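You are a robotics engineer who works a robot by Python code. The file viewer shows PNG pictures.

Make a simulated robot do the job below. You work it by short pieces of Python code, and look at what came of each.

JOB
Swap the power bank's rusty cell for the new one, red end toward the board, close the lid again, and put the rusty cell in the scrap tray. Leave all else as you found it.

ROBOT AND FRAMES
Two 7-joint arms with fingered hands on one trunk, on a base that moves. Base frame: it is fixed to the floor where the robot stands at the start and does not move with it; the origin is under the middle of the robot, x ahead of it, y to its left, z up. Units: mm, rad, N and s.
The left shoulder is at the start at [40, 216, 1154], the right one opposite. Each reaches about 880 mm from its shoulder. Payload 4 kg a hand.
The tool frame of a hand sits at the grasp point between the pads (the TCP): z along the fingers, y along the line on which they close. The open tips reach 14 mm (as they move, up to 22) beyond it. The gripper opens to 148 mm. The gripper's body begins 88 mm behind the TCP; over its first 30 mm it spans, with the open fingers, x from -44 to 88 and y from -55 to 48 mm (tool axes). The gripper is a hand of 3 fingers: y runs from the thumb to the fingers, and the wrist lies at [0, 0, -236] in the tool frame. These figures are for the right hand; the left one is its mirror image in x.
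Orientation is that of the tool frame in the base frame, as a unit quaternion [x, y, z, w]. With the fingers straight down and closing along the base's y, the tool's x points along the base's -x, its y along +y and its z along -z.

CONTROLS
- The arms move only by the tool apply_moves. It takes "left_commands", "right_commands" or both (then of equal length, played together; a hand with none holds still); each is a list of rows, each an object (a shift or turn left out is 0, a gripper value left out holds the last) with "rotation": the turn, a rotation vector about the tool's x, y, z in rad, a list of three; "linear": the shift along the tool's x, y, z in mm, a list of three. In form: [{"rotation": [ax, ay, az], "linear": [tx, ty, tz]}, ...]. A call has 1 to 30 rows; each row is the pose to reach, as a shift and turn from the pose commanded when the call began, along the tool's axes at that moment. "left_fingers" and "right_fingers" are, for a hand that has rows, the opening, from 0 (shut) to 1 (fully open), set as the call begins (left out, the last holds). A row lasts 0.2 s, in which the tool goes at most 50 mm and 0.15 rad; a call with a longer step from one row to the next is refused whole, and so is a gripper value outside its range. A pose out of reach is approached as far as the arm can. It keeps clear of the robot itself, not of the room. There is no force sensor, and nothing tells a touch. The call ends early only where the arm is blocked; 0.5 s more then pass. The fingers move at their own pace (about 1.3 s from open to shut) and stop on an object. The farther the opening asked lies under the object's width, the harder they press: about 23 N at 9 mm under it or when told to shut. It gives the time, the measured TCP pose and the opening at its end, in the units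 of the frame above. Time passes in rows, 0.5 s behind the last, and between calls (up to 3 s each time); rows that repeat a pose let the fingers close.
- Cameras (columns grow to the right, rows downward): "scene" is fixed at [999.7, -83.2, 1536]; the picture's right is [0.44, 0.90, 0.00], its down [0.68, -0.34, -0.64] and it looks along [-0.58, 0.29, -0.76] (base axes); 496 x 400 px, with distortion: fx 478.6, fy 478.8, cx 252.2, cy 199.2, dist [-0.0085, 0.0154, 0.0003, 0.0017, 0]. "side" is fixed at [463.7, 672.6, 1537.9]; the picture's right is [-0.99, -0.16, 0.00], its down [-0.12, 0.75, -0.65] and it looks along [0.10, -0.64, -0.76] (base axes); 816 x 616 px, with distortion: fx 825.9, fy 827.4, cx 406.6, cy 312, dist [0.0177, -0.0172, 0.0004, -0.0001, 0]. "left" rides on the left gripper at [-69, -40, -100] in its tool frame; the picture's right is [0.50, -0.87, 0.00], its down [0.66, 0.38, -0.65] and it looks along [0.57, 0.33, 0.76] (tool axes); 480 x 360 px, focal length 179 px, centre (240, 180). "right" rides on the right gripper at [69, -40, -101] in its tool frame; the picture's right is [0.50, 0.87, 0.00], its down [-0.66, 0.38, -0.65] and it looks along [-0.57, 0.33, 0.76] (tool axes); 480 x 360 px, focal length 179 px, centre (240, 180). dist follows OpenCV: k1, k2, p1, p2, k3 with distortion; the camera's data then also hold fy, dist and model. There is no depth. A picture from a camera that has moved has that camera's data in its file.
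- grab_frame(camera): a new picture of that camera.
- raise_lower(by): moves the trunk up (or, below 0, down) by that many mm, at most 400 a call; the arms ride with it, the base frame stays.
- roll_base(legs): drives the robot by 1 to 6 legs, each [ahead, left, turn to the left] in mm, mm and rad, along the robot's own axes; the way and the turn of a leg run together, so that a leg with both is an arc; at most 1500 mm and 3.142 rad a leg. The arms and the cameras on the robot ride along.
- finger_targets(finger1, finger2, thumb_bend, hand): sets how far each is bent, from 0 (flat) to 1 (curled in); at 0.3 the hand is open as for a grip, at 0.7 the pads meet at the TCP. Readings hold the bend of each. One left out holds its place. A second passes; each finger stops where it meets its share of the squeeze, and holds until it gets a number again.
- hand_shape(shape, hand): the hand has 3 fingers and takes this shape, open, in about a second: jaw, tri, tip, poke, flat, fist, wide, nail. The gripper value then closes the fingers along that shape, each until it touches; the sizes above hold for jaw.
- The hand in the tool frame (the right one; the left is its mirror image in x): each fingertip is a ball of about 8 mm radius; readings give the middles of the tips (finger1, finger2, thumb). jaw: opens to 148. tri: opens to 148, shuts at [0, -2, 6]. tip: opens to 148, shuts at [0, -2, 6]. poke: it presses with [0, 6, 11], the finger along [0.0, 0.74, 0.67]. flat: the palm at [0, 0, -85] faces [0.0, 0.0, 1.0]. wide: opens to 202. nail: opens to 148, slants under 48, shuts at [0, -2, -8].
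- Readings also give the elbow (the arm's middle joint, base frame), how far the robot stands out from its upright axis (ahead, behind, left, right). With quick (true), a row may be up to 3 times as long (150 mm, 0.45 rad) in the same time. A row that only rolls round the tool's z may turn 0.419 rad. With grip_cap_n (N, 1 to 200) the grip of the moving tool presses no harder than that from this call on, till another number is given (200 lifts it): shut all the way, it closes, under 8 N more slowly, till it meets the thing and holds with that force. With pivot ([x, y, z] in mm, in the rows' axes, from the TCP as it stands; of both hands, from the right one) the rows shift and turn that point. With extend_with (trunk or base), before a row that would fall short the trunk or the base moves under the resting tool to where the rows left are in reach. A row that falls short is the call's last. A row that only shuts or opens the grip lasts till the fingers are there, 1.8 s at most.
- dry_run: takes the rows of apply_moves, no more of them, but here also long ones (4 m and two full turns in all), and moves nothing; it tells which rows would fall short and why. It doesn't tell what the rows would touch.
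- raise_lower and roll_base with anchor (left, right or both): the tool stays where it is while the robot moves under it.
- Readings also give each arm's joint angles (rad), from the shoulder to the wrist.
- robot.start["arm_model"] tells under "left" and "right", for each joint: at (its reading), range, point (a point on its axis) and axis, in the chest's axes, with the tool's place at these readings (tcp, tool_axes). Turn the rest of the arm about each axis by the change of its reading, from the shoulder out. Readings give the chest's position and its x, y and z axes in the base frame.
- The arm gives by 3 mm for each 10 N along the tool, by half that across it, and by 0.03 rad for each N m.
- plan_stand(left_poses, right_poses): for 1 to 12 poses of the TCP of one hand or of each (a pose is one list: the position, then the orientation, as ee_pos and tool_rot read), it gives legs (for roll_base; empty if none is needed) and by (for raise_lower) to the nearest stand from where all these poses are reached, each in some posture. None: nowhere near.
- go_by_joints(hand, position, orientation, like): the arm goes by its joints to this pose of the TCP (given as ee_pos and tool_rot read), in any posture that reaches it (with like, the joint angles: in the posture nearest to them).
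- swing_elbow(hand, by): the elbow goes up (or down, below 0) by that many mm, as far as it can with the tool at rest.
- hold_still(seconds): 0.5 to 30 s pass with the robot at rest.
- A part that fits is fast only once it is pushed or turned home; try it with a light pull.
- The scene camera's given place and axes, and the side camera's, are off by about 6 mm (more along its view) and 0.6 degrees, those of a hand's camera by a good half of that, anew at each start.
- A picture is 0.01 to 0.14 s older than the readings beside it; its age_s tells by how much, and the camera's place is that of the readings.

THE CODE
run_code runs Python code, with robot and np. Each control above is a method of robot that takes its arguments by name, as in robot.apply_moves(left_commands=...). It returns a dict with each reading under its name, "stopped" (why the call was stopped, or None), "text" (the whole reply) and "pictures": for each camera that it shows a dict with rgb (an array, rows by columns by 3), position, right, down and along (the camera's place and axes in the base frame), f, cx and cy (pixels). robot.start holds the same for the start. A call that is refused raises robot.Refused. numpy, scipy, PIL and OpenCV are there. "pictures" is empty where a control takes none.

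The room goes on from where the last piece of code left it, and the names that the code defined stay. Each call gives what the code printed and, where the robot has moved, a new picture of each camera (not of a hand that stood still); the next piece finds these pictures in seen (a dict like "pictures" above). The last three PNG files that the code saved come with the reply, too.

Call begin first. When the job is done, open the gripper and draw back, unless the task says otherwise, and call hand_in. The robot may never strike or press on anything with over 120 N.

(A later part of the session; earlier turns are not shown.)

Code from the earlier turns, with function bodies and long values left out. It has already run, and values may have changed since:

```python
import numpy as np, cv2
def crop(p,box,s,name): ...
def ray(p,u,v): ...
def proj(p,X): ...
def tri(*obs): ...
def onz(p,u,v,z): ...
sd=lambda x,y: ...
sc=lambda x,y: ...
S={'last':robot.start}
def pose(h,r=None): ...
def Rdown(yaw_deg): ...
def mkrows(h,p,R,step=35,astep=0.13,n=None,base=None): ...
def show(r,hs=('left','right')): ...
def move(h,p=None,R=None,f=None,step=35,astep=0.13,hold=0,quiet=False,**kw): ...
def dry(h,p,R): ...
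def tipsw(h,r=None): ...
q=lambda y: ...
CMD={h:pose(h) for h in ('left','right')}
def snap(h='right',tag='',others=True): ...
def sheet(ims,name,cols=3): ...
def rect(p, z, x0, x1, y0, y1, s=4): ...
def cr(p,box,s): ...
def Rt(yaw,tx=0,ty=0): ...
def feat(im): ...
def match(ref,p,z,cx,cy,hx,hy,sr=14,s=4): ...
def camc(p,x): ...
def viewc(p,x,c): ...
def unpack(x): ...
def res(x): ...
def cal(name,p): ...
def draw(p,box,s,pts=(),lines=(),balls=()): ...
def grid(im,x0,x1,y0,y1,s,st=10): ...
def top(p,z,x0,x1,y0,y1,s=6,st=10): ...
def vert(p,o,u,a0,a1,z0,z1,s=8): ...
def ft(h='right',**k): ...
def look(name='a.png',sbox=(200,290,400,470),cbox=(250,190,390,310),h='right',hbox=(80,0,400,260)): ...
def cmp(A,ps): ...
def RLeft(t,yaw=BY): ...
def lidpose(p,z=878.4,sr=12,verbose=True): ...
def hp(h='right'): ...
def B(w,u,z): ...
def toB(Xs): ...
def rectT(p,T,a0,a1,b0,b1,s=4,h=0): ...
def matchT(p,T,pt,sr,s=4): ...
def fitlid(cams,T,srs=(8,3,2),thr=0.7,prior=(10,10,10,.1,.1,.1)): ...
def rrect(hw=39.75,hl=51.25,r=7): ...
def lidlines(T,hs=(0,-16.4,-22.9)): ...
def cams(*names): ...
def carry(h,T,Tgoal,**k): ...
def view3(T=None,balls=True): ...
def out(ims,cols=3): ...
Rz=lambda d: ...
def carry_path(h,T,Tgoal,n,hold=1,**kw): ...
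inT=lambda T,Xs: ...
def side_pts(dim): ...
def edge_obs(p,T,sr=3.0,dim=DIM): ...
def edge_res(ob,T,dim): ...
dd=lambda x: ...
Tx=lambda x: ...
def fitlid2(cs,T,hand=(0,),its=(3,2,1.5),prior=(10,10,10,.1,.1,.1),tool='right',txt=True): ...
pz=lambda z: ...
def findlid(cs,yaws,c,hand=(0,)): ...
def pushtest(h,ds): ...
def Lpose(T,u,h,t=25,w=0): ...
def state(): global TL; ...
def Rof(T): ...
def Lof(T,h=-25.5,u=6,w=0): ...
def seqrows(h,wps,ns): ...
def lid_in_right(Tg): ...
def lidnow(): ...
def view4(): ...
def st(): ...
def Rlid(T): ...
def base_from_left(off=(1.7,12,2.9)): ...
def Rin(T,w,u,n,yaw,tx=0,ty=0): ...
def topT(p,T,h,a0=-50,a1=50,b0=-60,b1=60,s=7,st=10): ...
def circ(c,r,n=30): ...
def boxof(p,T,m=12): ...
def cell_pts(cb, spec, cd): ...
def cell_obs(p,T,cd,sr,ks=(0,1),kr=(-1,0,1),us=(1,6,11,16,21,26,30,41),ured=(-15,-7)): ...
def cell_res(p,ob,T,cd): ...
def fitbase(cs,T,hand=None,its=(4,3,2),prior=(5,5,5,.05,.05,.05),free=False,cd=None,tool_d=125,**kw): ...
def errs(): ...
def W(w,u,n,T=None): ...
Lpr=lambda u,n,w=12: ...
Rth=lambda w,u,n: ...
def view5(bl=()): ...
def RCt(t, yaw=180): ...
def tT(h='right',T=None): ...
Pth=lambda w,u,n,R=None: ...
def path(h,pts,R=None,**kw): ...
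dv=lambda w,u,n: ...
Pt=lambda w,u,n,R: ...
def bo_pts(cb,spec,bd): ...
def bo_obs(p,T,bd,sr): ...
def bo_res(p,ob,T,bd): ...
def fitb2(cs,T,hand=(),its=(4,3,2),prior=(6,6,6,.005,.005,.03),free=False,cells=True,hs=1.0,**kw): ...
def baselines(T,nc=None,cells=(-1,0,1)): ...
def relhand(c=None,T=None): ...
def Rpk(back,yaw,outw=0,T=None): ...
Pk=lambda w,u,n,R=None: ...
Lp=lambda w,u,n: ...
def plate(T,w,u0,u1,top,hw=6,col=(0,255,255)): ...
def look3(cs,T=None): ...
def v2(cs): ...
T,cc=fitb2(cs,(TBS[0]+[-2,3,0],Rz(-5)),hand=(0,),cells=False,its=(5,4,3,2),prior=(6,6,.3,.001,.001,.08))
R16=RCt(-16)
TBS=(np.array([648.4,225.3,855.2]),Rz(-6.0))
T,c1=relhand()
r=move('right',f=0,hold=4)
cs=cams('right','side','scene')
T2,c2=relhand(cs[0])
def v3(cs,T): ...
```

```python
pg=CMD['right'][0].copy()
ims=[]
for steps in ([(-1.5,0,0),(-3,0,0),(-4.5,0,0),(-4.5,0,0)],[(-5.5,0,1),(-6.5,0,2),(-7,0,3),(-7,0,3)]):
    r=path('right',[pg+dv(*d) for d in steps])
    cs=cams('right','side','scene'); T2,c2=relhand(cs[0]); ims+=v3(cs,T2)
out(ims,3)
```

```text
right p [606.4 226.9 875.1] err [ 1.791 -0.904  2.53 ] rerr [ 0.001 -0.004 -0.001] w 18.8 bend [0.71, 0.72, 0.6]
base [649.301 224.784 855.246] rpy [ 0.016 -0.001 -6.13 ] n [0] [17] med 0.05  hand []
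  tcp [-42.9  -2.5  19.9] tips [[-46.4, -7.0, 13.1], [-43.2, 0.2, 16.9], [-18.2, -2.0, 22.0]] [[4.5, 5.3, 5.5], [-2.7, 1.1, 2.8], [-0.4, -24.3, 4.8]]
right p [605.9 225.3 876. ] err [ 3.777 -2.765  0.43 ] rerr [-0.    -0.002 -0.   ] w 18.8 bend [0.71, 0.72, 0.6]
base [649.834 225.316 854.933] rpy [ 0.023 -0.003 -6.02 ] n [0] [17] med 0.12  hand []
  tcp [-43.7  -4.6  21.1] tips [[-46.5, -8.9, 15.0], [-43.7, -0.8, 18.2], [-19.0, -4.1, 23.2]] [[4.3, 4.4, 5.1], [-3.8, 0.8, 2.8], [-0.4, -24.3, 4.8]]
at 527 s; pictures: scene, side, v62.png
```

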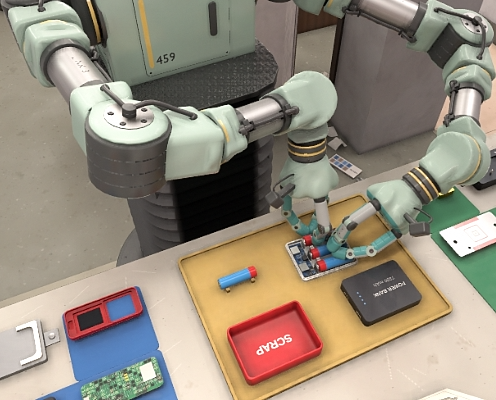

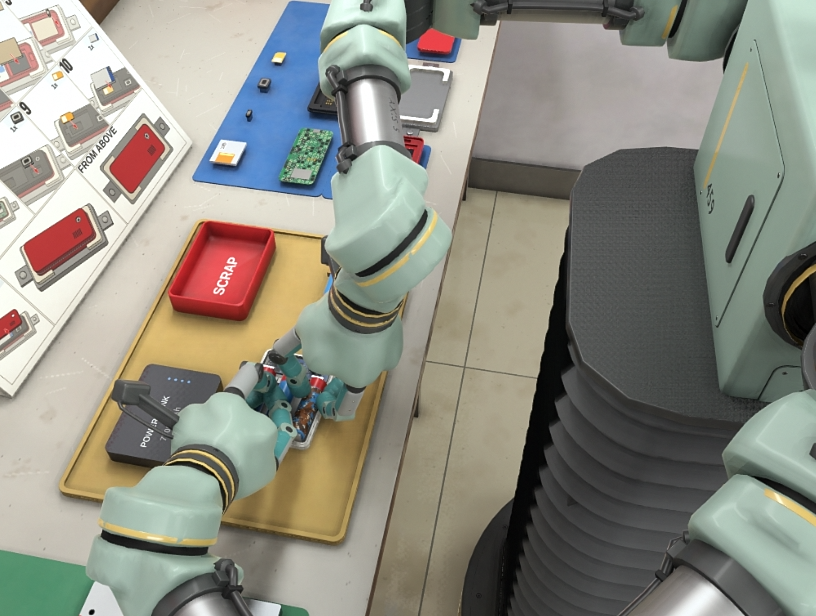

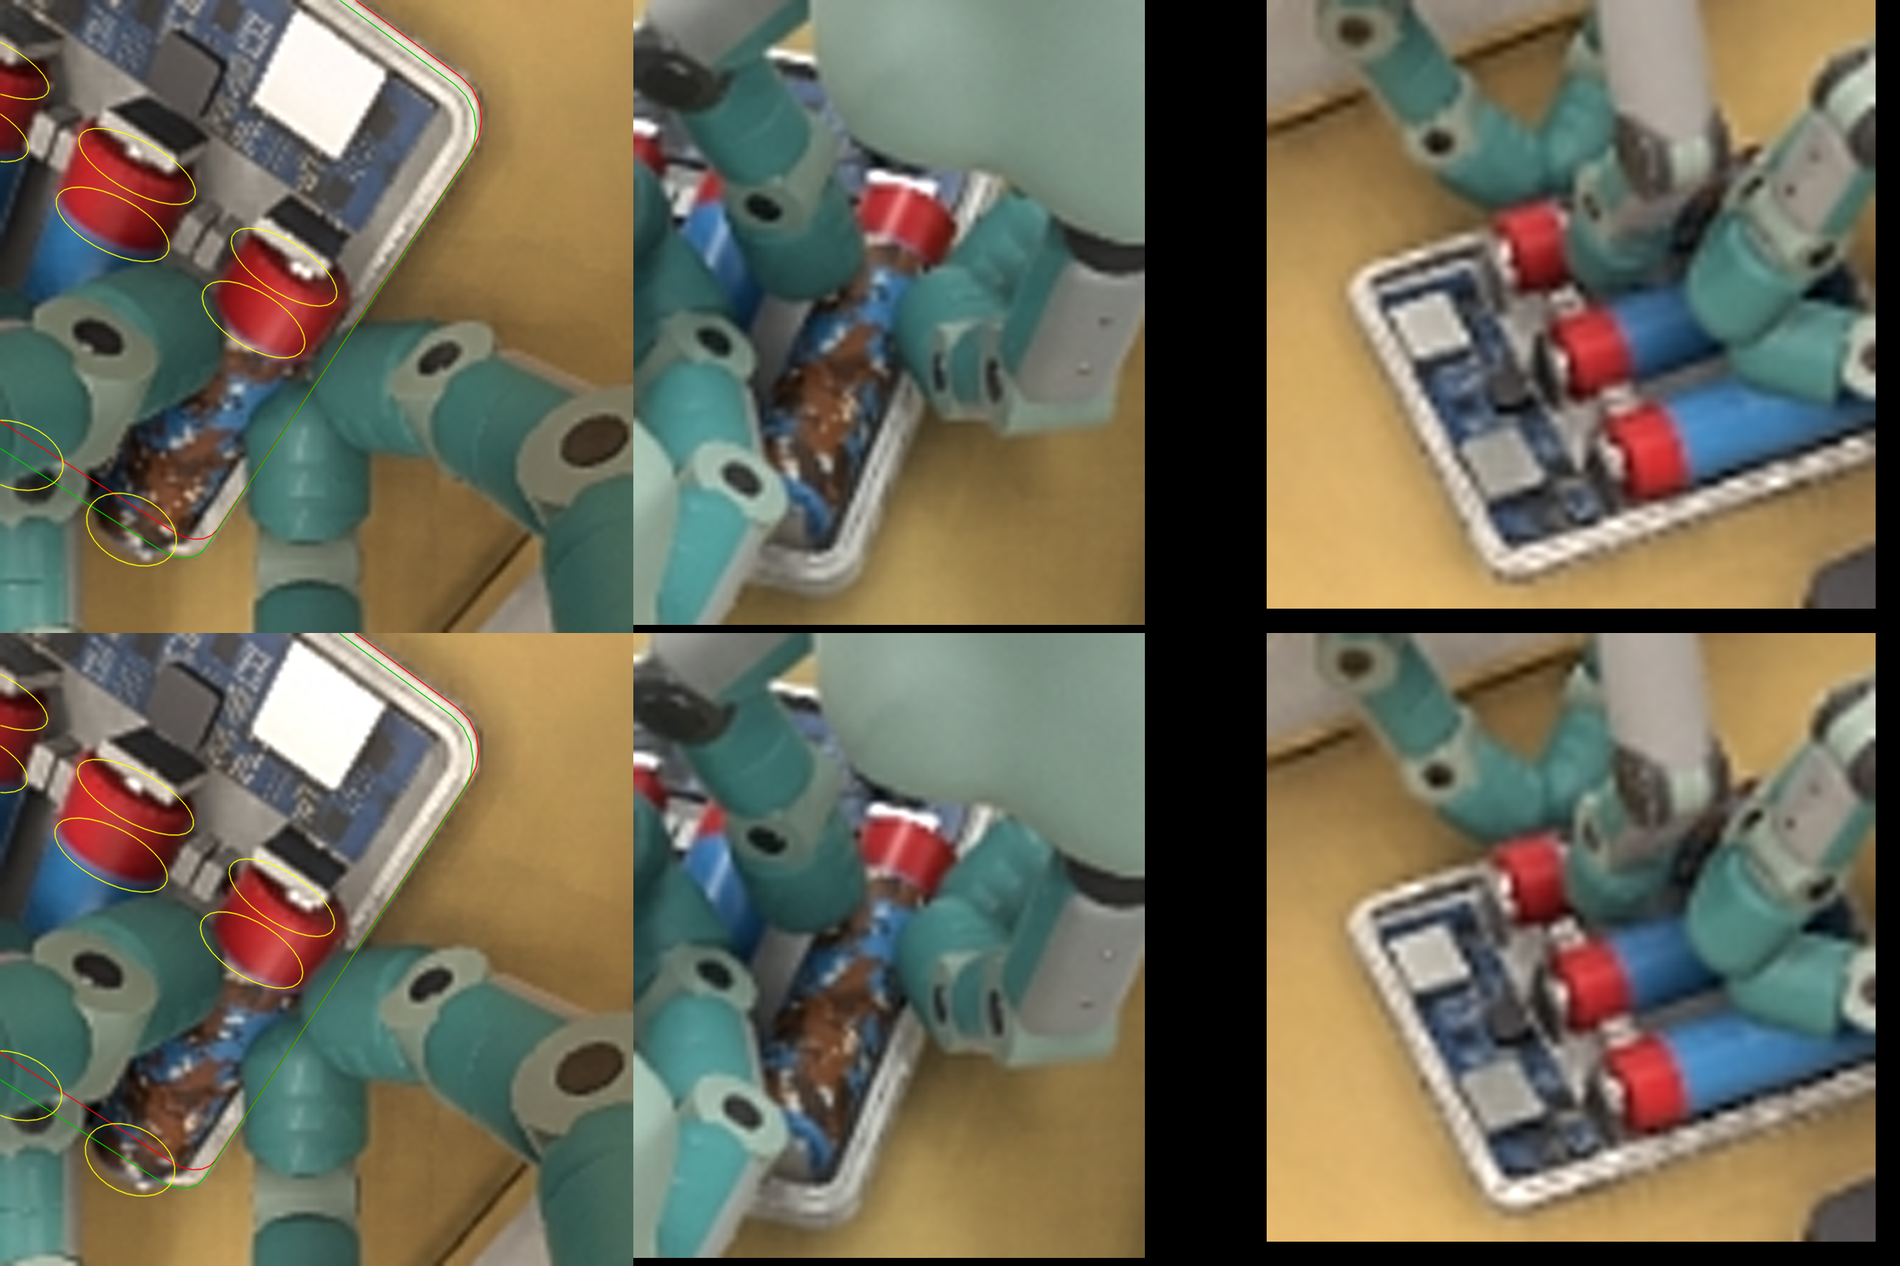

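```python
r=path('right',[pg+dv(*d) for d in [(-5,0,3.5),(-3,0,4),(-2,0,6),(-2,0,10),(-2,0,16)]])
r=move('right',f=0.22,hold=1)
r=move('right',pg+dv(-4,-15,45),hold=0)
pl=CMD['left'][0].copy()
r=move('left',pl+[0,0,6],hold=0); r=move('left',pl+[0,0,14],hold=0)
cs=cams('right','side','scene')
T,c1=relhand(cs[0])
# DIP position in the tool frame from the hand camera
p,R=pose('right'); c=cs[0]
def toolpt(uv,x):
    d=c['along']+(uv[0]-c['cx'])/c['f']*c['right']+(uv[1]-c['cy'])/c['f']*c['down']
    o=R.inv().apply(c['position']-p); d=R.inv().apply(d); return o+d*(x-o[0])/d[0]
for nm,uv,tip in (('nail.2',(174.5,142.5),(-22.3,-7.3)),('nail.33',(158.8,136.3),(-32.7,-8.4)),('jaw.2',(192.1,148.9),(-22.6,5.7))):
    for x in (7,9):
        q=toolpt(uv,x); print(nm,x,q,np.degrees(np.arctan2(tip[1]-q[2],tip[0]-q[1])),np.hypot(tip[1]-q[2],tip[0]-q[1]))
out([draw(c1,(140,50,320,230),5,lines=baselines(T))],1)
```

```text
right p [607.2 226.7 889.1] err [ 0.104 -0.842  0.53 ] rerr [ 0.001  0.002 -0.   ] w 9.9 bend [0.7, 0.72, 0.64]
right p [607.1 226.7 888.9] err [ 0.004 -0.842  0.33 ] rerr [ 0.     0.001 -0.   ] w 32.4 bend [0.61, 0.61, 0.61]
right p [604.4 212.3 919.2] err [ 0.861 -0.534  1.63 ] rerr [ 0.001 -0.001  0.   ] w 32.4 bend [0.61, 0.61, 0.61]
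left p [663.9 244.1 884.8] err [ 2.598  0.375 -1.715] rerr [ 0.     0.005 -0.001] w 0.0 bend [0.71, 0.71, 0.7]
left p [663.6 242.4 891.6] err [ 2.298 -1.325 -2.915] rerr [ 0.     0.007 -0.   ] w 0.0 bend [0.71, 0.71, 0.7]
base [648.137 225.352 855.161] rpy [ 0.025  0.015 -5.945] n [0] [34] med 0.09  hand []
  tcp [-43.  -17.1  64.4] tips [[-52.6, -38.4, 55.6], [-53.1, 3.9, 55.0], [-18.3, -17.1, 65.0]] [[21.3, 11.7, 5.9], [-21.0, 12.2, 6.3], [0.1, -23.9, 6.3]]
nail.2 7 [  7.    -44.04  -12.878] 14.390726824283213 22.44375775314182
nail.2 9 [  9.    -43.817 -15.776] 21.500261308464182 23.12600617774892
nail.33 7 [  7.    -53.067 -13.7  ] 14.586069304947257 21.044819869553166
nail.33 9 [  9.    -52.571 -16.573] 22.35674838670734 21.486252521179665
jaw.2 7 [  7.    -33.271 -11.329] 57.928039356989785 20.09651261558778
jaw.2 9 [  9.    -33.373 -14.274] 61.6588727249871 22.694172478870364
at 532 s; pictures: scene, right, left, side, v63.png
```

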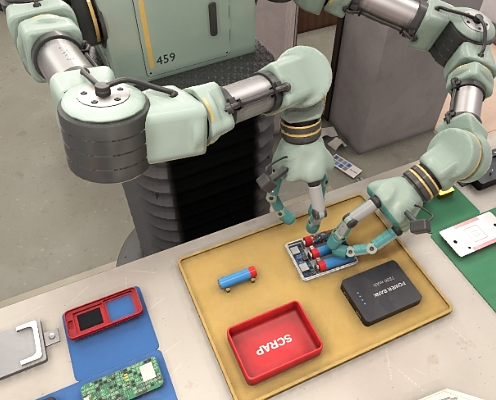

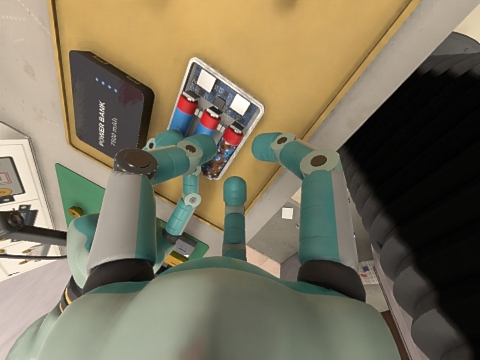

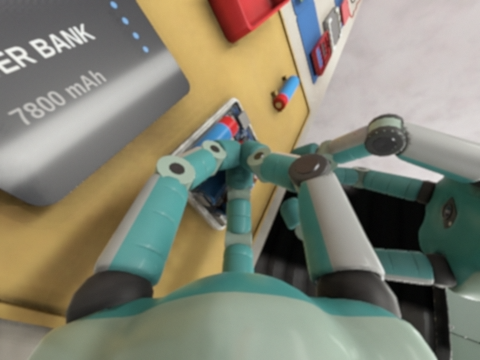

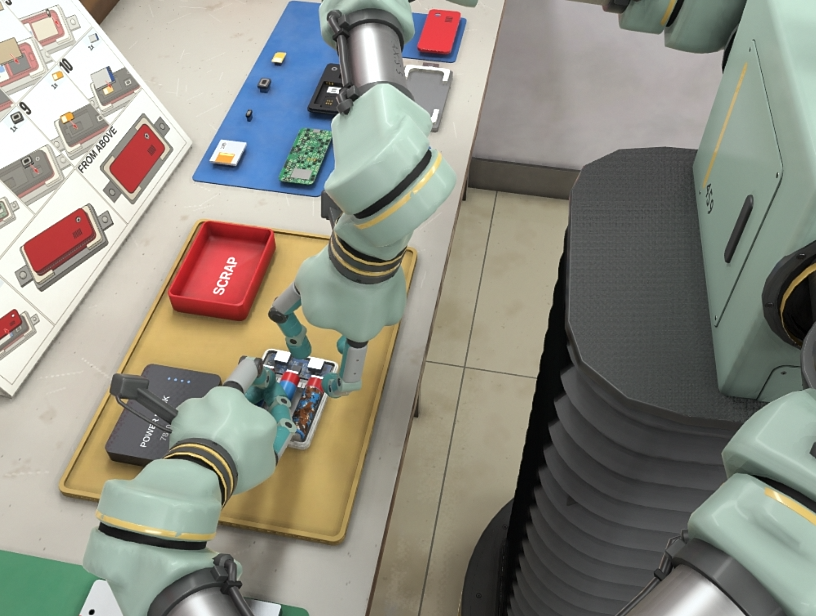

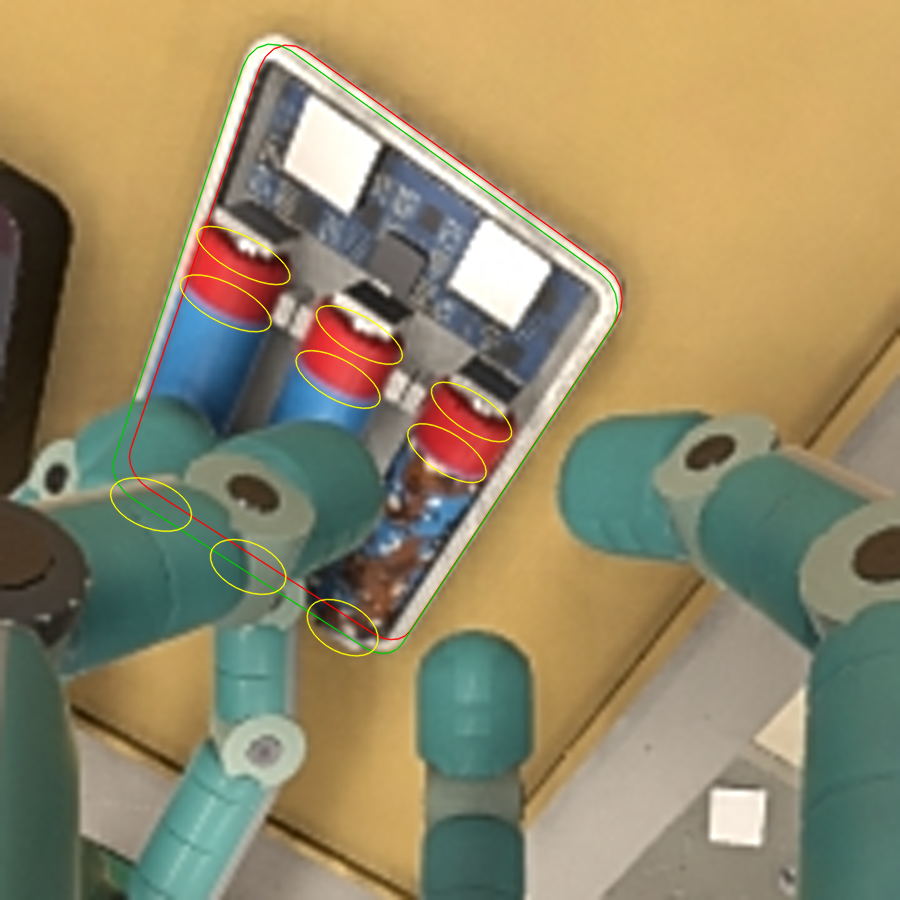

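```python
TBS=(np.array([648.2,225.3,855.2]),Rz(-5.95))
RLp2=TBS[1]*RLeft(30,0)
r=move('left',Lp(10.5,30,35),RLp2,hold=0)
r=move('left',Lp(10.5,30,27),RLp2,hold=0)
r=move('left',Lp(10,31,20),RLp2,hold=1); print(tT('left'))
r=move('right',CMD['right'][0]+[0,-40,25],hold=0)
r=robot.hand_shape(shape='nail',hand='right'); S['last']=r
r=move('right',f=0.2,hold=4); print(r['right_fingertips'])
R9=RCt(-9)
TH3=np.array([0,-22.5,-7.6])
r=move('right',Pt(-13,-8,45,R9),R9,hold=0)
r=move('right',Pt(-13,0,30,R9),R9,hold=1)
cs=cams('right','side','scene')
T,c1=relhand(cs[0])
out(v3(cs,T),3)
```

```text
left p [664.  256.4 894.8] err [ 1.596 -0.998 -1.115] rerr [-0.001  0.006  0.006] w 0.0 bend [0.71, 0.71, 0.7]
left p [663.4 256.3 886.9] err [ 0.996 -1.098 -1.015] rerr [0.001 0.006 0.006] w 0.0 bend [0.71, 0.71, 0.7]
left p [662.3 258.4 886. ] err [ 0.29  -0.045  5.085] rerr [-0.002 -0.001 -0.002] w 0.0 bend [0.71, 0.71, 0.7]
[[15.3, 29.2, 27.7], [6.1, 29.1, 27.2], [10.7, 25.1, 34.8]]
right p [602.8 171.9 944.2] err [-0.739 -0.934  1.63 ] rerr [ 0.001  0.002 -0.   ] w 32.4 bend [0.61, 0.61, 0.61]
right p [602.9 171.9 944.1] err [-0.639 -0.934  1.53 ] rerr [ 0.     0.001 -0.   ] w 29.6 bend [0.67, 0.67, 0.55]
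[[19.1, 11.1, -8.1], [-19.6, 10.8, -8.0], [0.1, -23.3, -8.1]]
right p [613.5 219.9 889.1] err [-0.02  -0.971 -0.074] rerr [-0.002 -0.     0.002] w 29.6 bend [0.67, 0.67, 0.55]
right p [616.4 228.7 875.3] err [ 2.051 -0.128  1.126] rerr [-0.002 -0.003  0.002] w 29.6 bend [0.67, 0.67, 0.55]
base [649.648 224.848 854.196] rpy [-0.026 -0.003 -6.01 ] n [0] [29] med 0.15  hand []
  tcp [-33.5   0.3  21.1] tips [[-45.7, -18.8, 27.4], [-45.5, 19.9, 27.3], [-11.8, 0.3, 32.8]] [[19.1, 11.1, -8.1], [-19.6, 10.8, -8.0], [0.1, -23.3, -8.1]]
at 541 s; pictures: scene, right, left, side, v64.png
```

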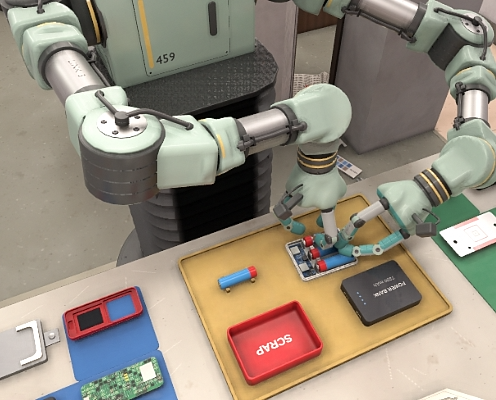

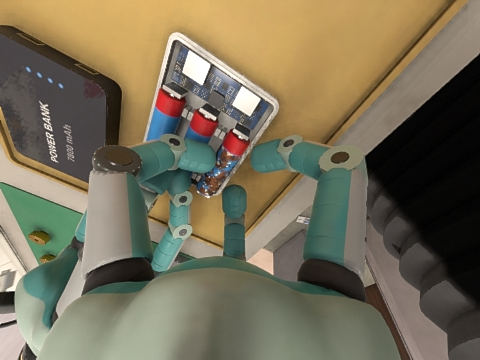

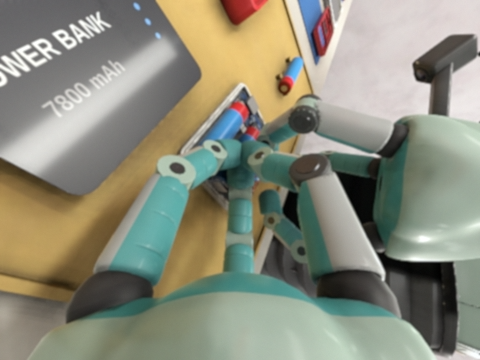

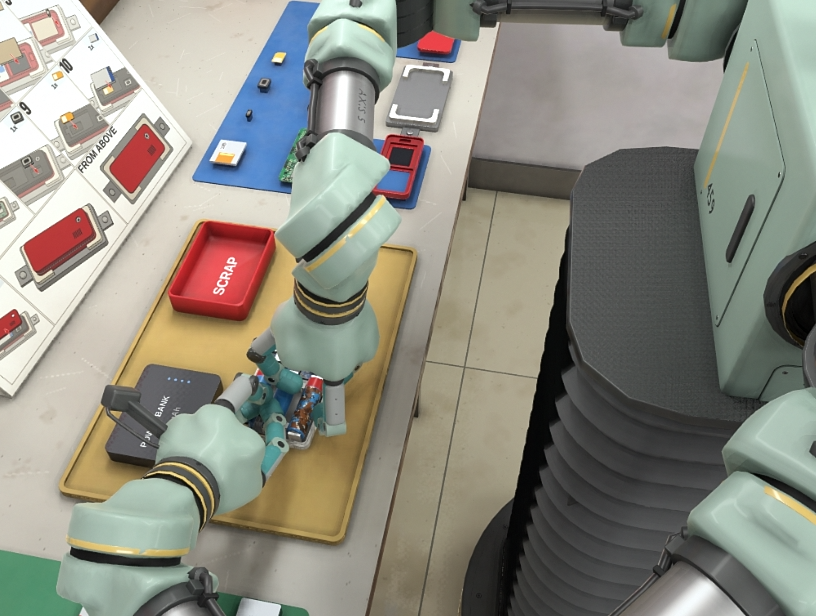

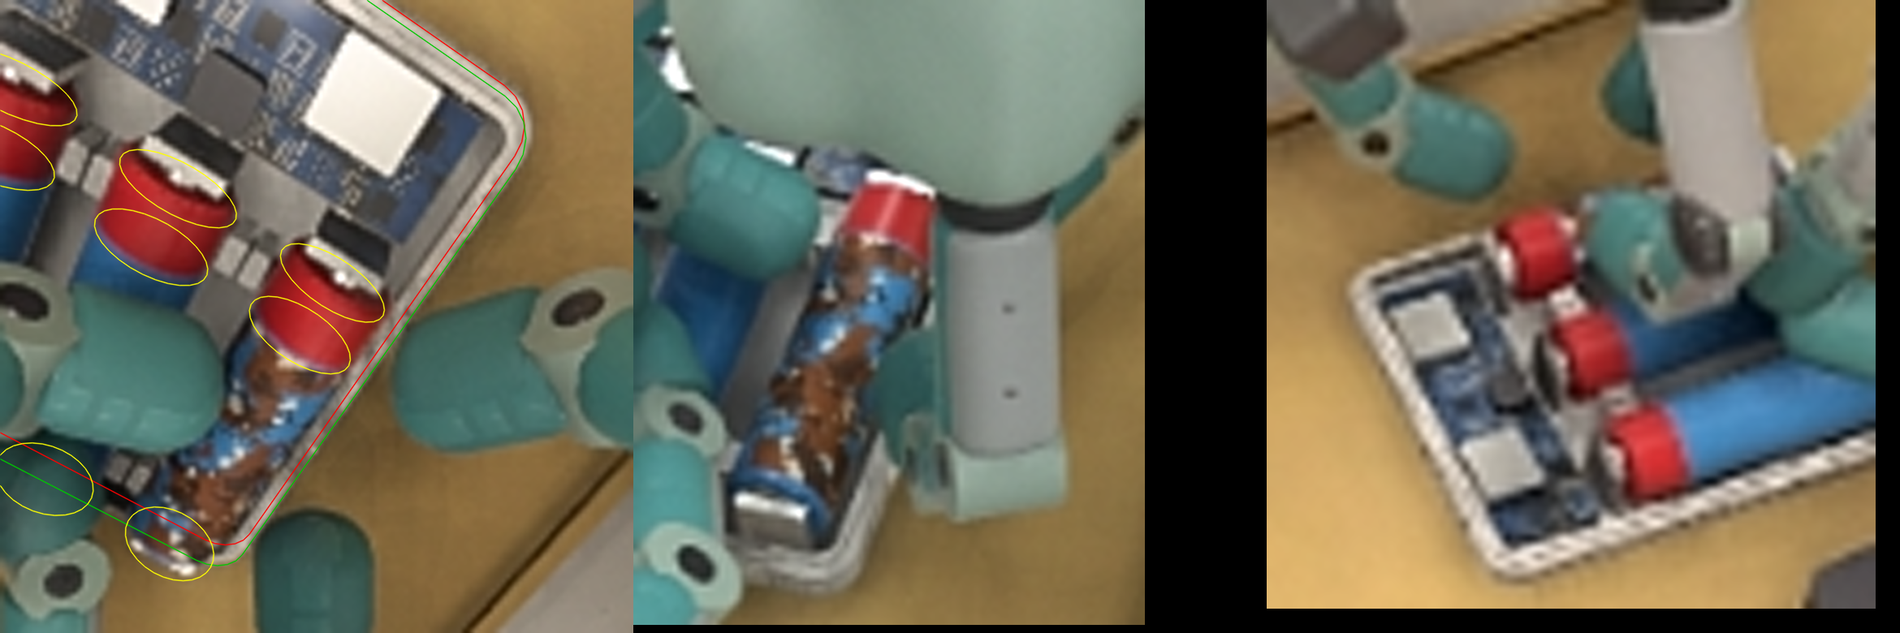

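```python
for n in (24,21.5,19.5):
    r=move('right',Pt(-14.8,0,n,R9),R9,hold=1)
    T,c1=relhand()
cs=cams('right','side','scene')
out(v3(cs,T),3)
```

```text
right p [614.3 228.9 870.4] err [ 1.741 -0.115  2.226] rerr [-0.002 -0.003  0.002] w 29.6 bend [0.67, 0.67, 0.55]
base [649.753 225.868 854.506] rpy [-0.128 -0.039 -5.971] n [0] [31] med 0.2  hand []
  tcp [-35.6  -0.7  15.9] tips [[-47.8, -19.8, 22.1], [-47.5, 18.9, 22.1], [-13.8, -0.8, 27.6]] [[19.1, 11.1, -8.1], [-19.6, 10.8, -8.0], [0.1, -23.3, -8.1]]
right p [613.4 228.1 867.3] err [ 0.841 -0.915  1.626] rerr [-0.002 -0.003  0.002] w 29.6 bend [0.67, 0.67, 0.55]
base [649.636 224.742 854.001] rpy [-0.078 -0.028 -5.809] n [0] [24] med 0.18  hand []
  tcp [-36.4  -0.3  13.3] tips [[-48.6, -19.4, 19.6], [-48.3, 19.3, 19.5], [-14.7, -0.5, 25.0]] [[19.1, 11.1, -8.1], [-19.6, 10.8, -8.0], [0.1, -23.3, -8.1]]
right p [613.4 229.2 866. ] err [0.841 0.185 2.326] rerr [-0.001 -0.002  0.002] w 29.6 bend [0.67, 0.67, 0.55]
base [649.124 223.601 854.209] rpy [-0.031 -0.001 -5.899] n [0] [22] med 0.05  hand []
  tcp [-36.1   1.9  11.8] tips [[-48.3, -17.2, 18.0], [-48.1, 21.5, 18.0], [-14.4, 1.8, 23.5]] [[19.1, 11.1, -8.1], [-19.6, 10.8, -8.0], [0.1, -23.3, -8.1]]
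at 542 s; pictures: scene, right, side, v65.png
```

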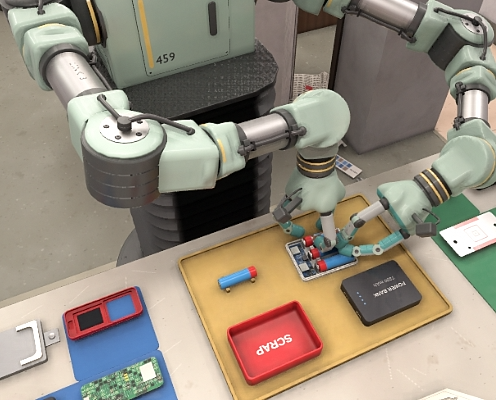

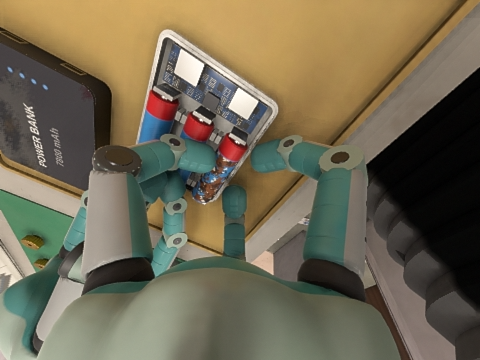

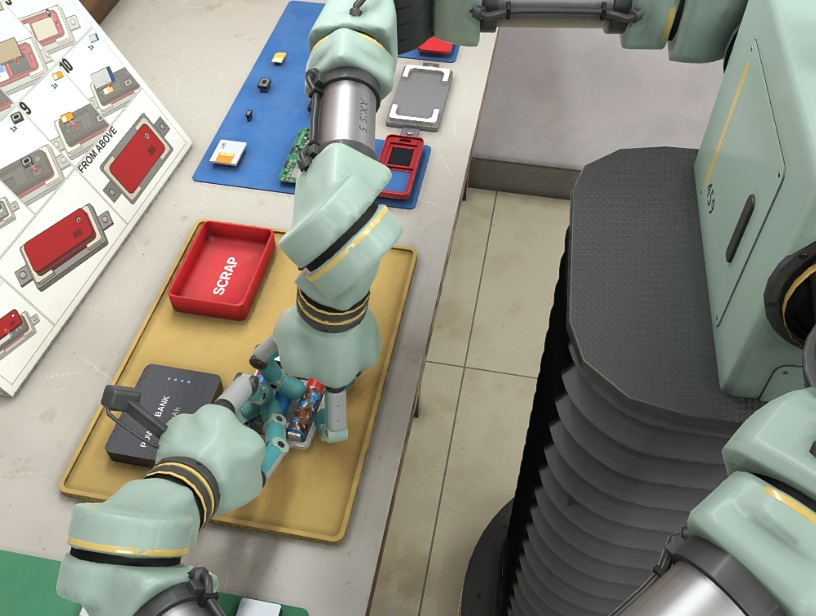

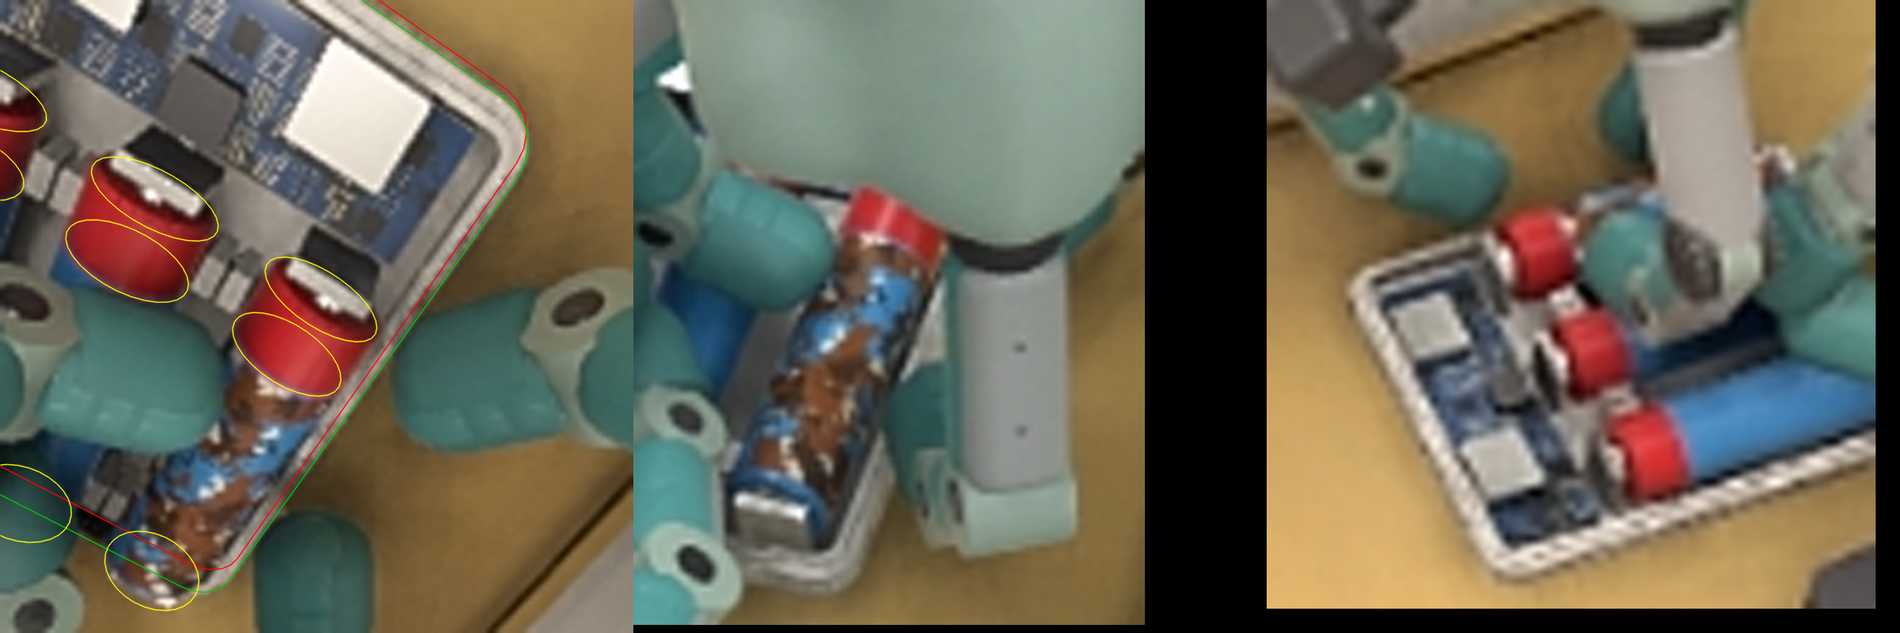

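```python
r=move('right',Pt(-14.0,0,18.3,R9),R9,hold=1)
T,c1=relhand()
r=move('right',f=0,hold=4)
cs=cams('right','side','scene')
T2,c2=relhand(cs[0])
out([draw(c1,(170,80,300,210),6,lines=baselines(T))]+v3(cs,T2),2)
```

```text
right p [615.7 228.6 865.5] err [ 2.345 -0.332  3.026] rerr [-0.002 -0.006  0.003] w 29.4 bend [0.67, 0.67, 0.56]
base [649.545 224.769 854.873] rpy [-0.063 -0.028 -5.855] n [0] [22] med 0.15  hand []
  tcp [-34.1   0.3  10.6] tips [[-46.3, -18.8, 16.8], [-46.0, 19.9, 16.8], [-13.5, 0.1, 22.1]] [[19.1, 11.1, -8.1], [-19.6, 10.8, -8.0], [0.3, -22.1, -8.0]]
right p [613.6 228.4 866.5] err [ 0.245 -0.532  4.026] rerr [ 0.001 -0.006 -0.001] w 11.0 bend [0.75, 0.74, 0.55]
base [649.254 225.39  855.593] rpy [-0.091 -0.032 -5.861] n [0] [22] med 0.08  hand []
  tcp [-35.8  -0.7  10.9] tips [[-42.9, -4.8, 18.8], [-42.7, 6.6, 19.0], [-14.8, -1.0, 20.6]] [[4.1, 5.8, -8.9], [-7.3, 5.6, -9.1], [0.3, -22.3, -6.2]]
at 545 s; pictures: scene, right, side, v66.png
```

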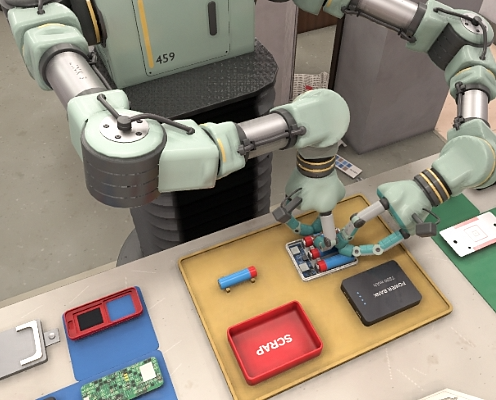

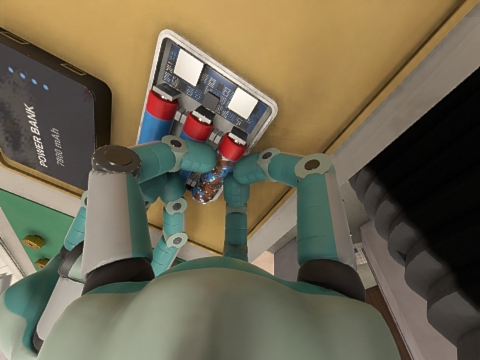

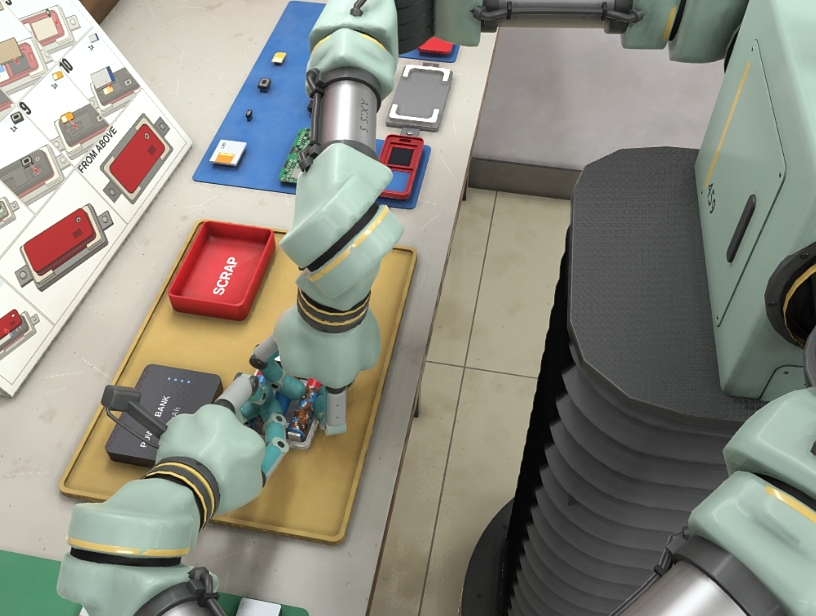

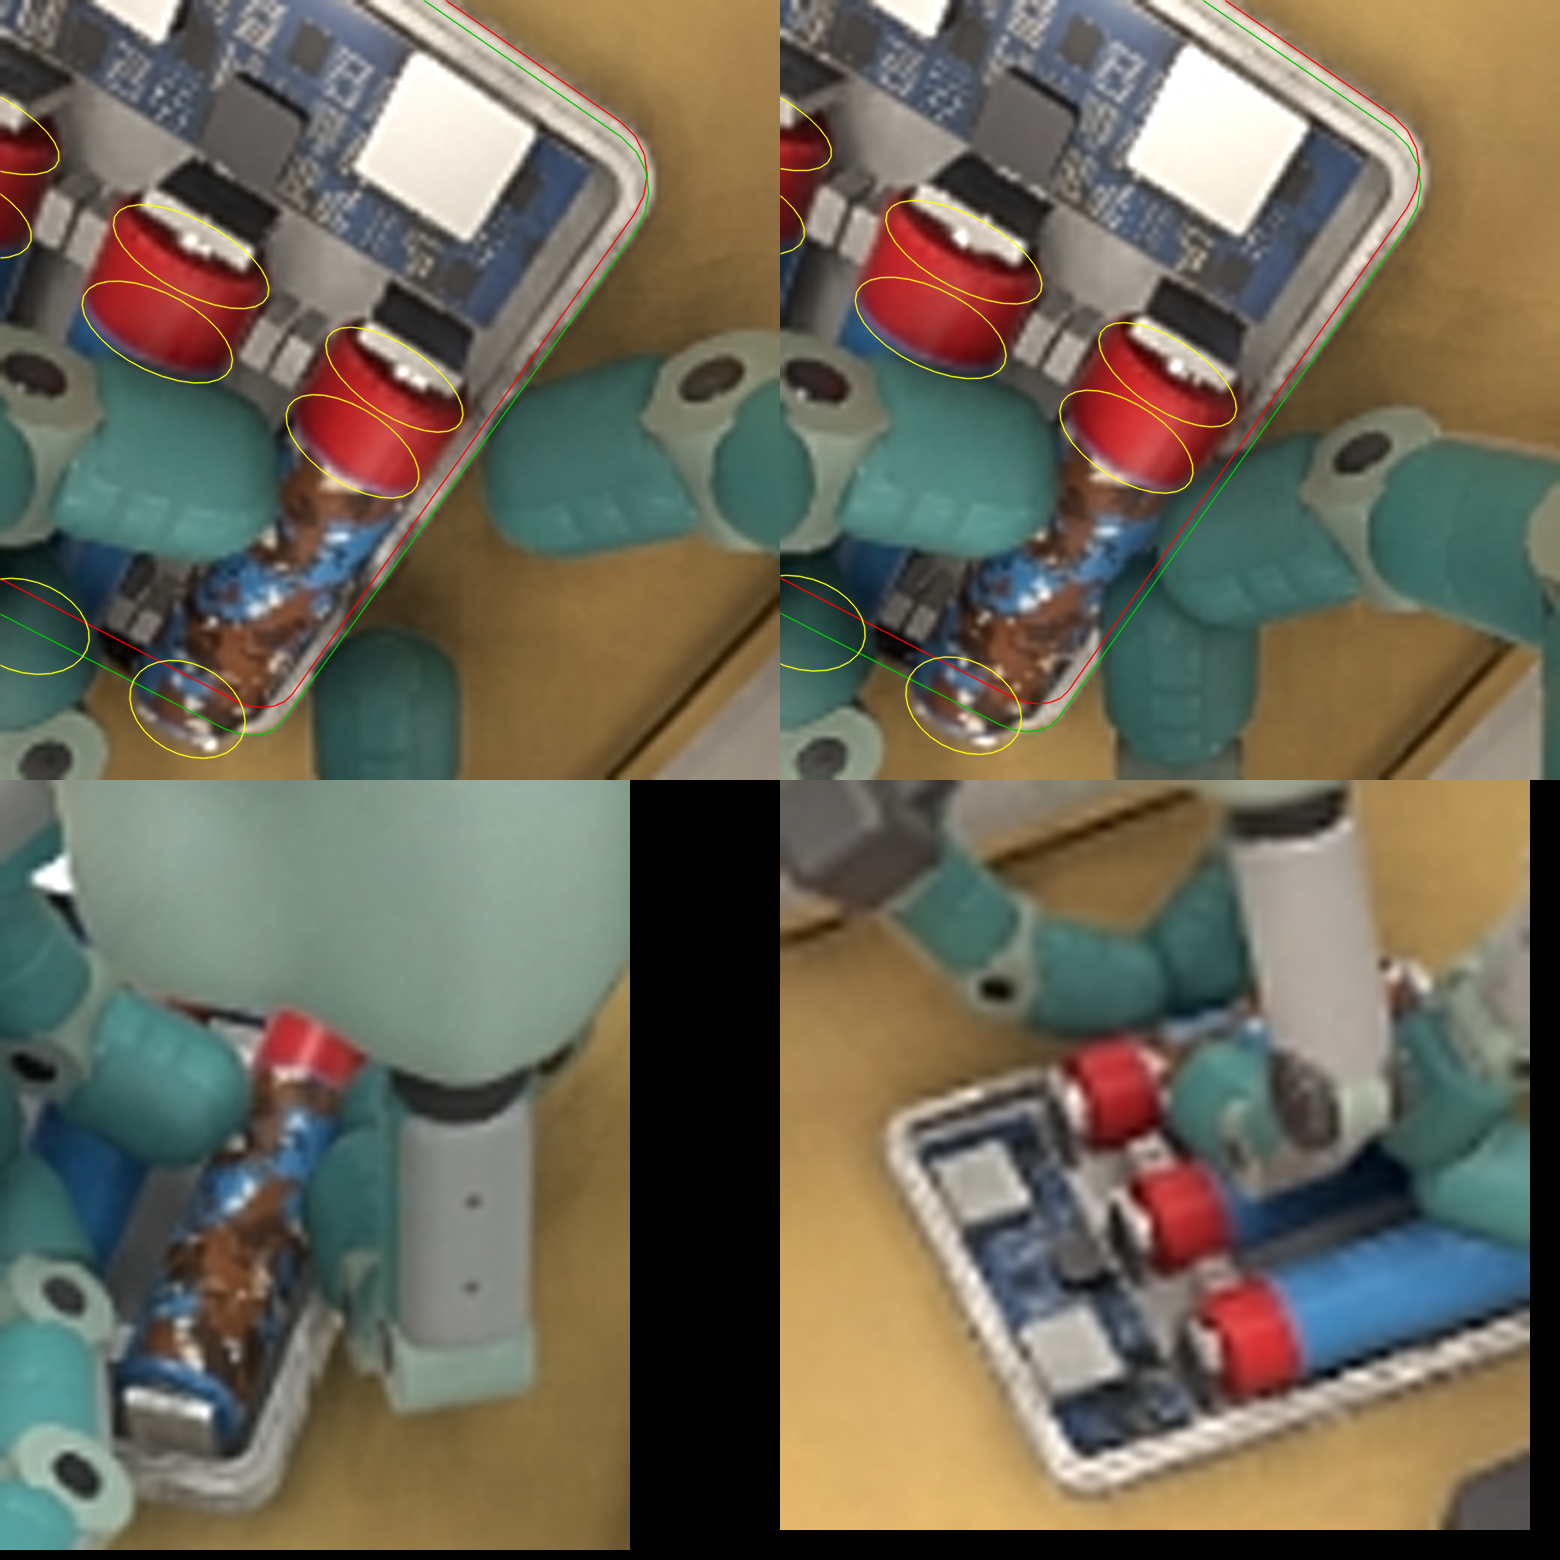

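```python
pg=CMD['right'][0].copy()
r=path('right',[pg+dv(*d) for d in [(0,0,2),(0,0,4),(0,0,4)]])
cs=cams('right','side','scene'); T2,c2=relhand(cs[0]); ims=v3(cs,T2)
r=path('right',[pg+dv(*d) for d in [(0,0,6),(0,0,8),(0,0,8)]])
cs=cams('right','side','scene'); T2,c2=relhand(cs[0]); ims+=v3(cs,T2)
out(ims,3)
```

```text
right p [613.3 228.1 866.9] err [-0.055 -0.832  0.426] rerr [ 0.001 -0.003 -0.001] w 9.9 bend [0.75, 0.75, 0.55]
base [649.931 225.441 855.285] rpy [-0.1   -0.03  -5.818] n [0] [24] med 0.12  hand []
  tcp [-36.7  -1.1  11.6] tips [[-44.0, -5.5, 18.9], [-42.5, 5.6, 19.9], [-15.7, -1.5, 21.3]] [[4.4, 6.0, -8.3], [-6.7, 4.4, -9.1], [0.3, -22.3, -6.2]]
right p [614.1 228.1 867.7] err [ 0.745 -0.832 -2.774] rerr [-0.002 -0.     0.002] w 8.4 bend [0.75, 0.75, 0.55]
base [649.236 225.215 854.88 ] rpy [-0.168  0.001 -4.882] n [0] [20] med 0.33  hand []
  tcp [-35.3  -0.2  12.8] tips [[-41.6, -5.1, 20.6], [-41.7, 5.6, 20.8], [-13.5, -0.3, 22.1]] [[5.0, 5.0, -8.7], [-5.7, 5.2, -8.9], [-0.2, -22.9, -5.8]]
at 547 s; pictures: scene, side, v67.png
```

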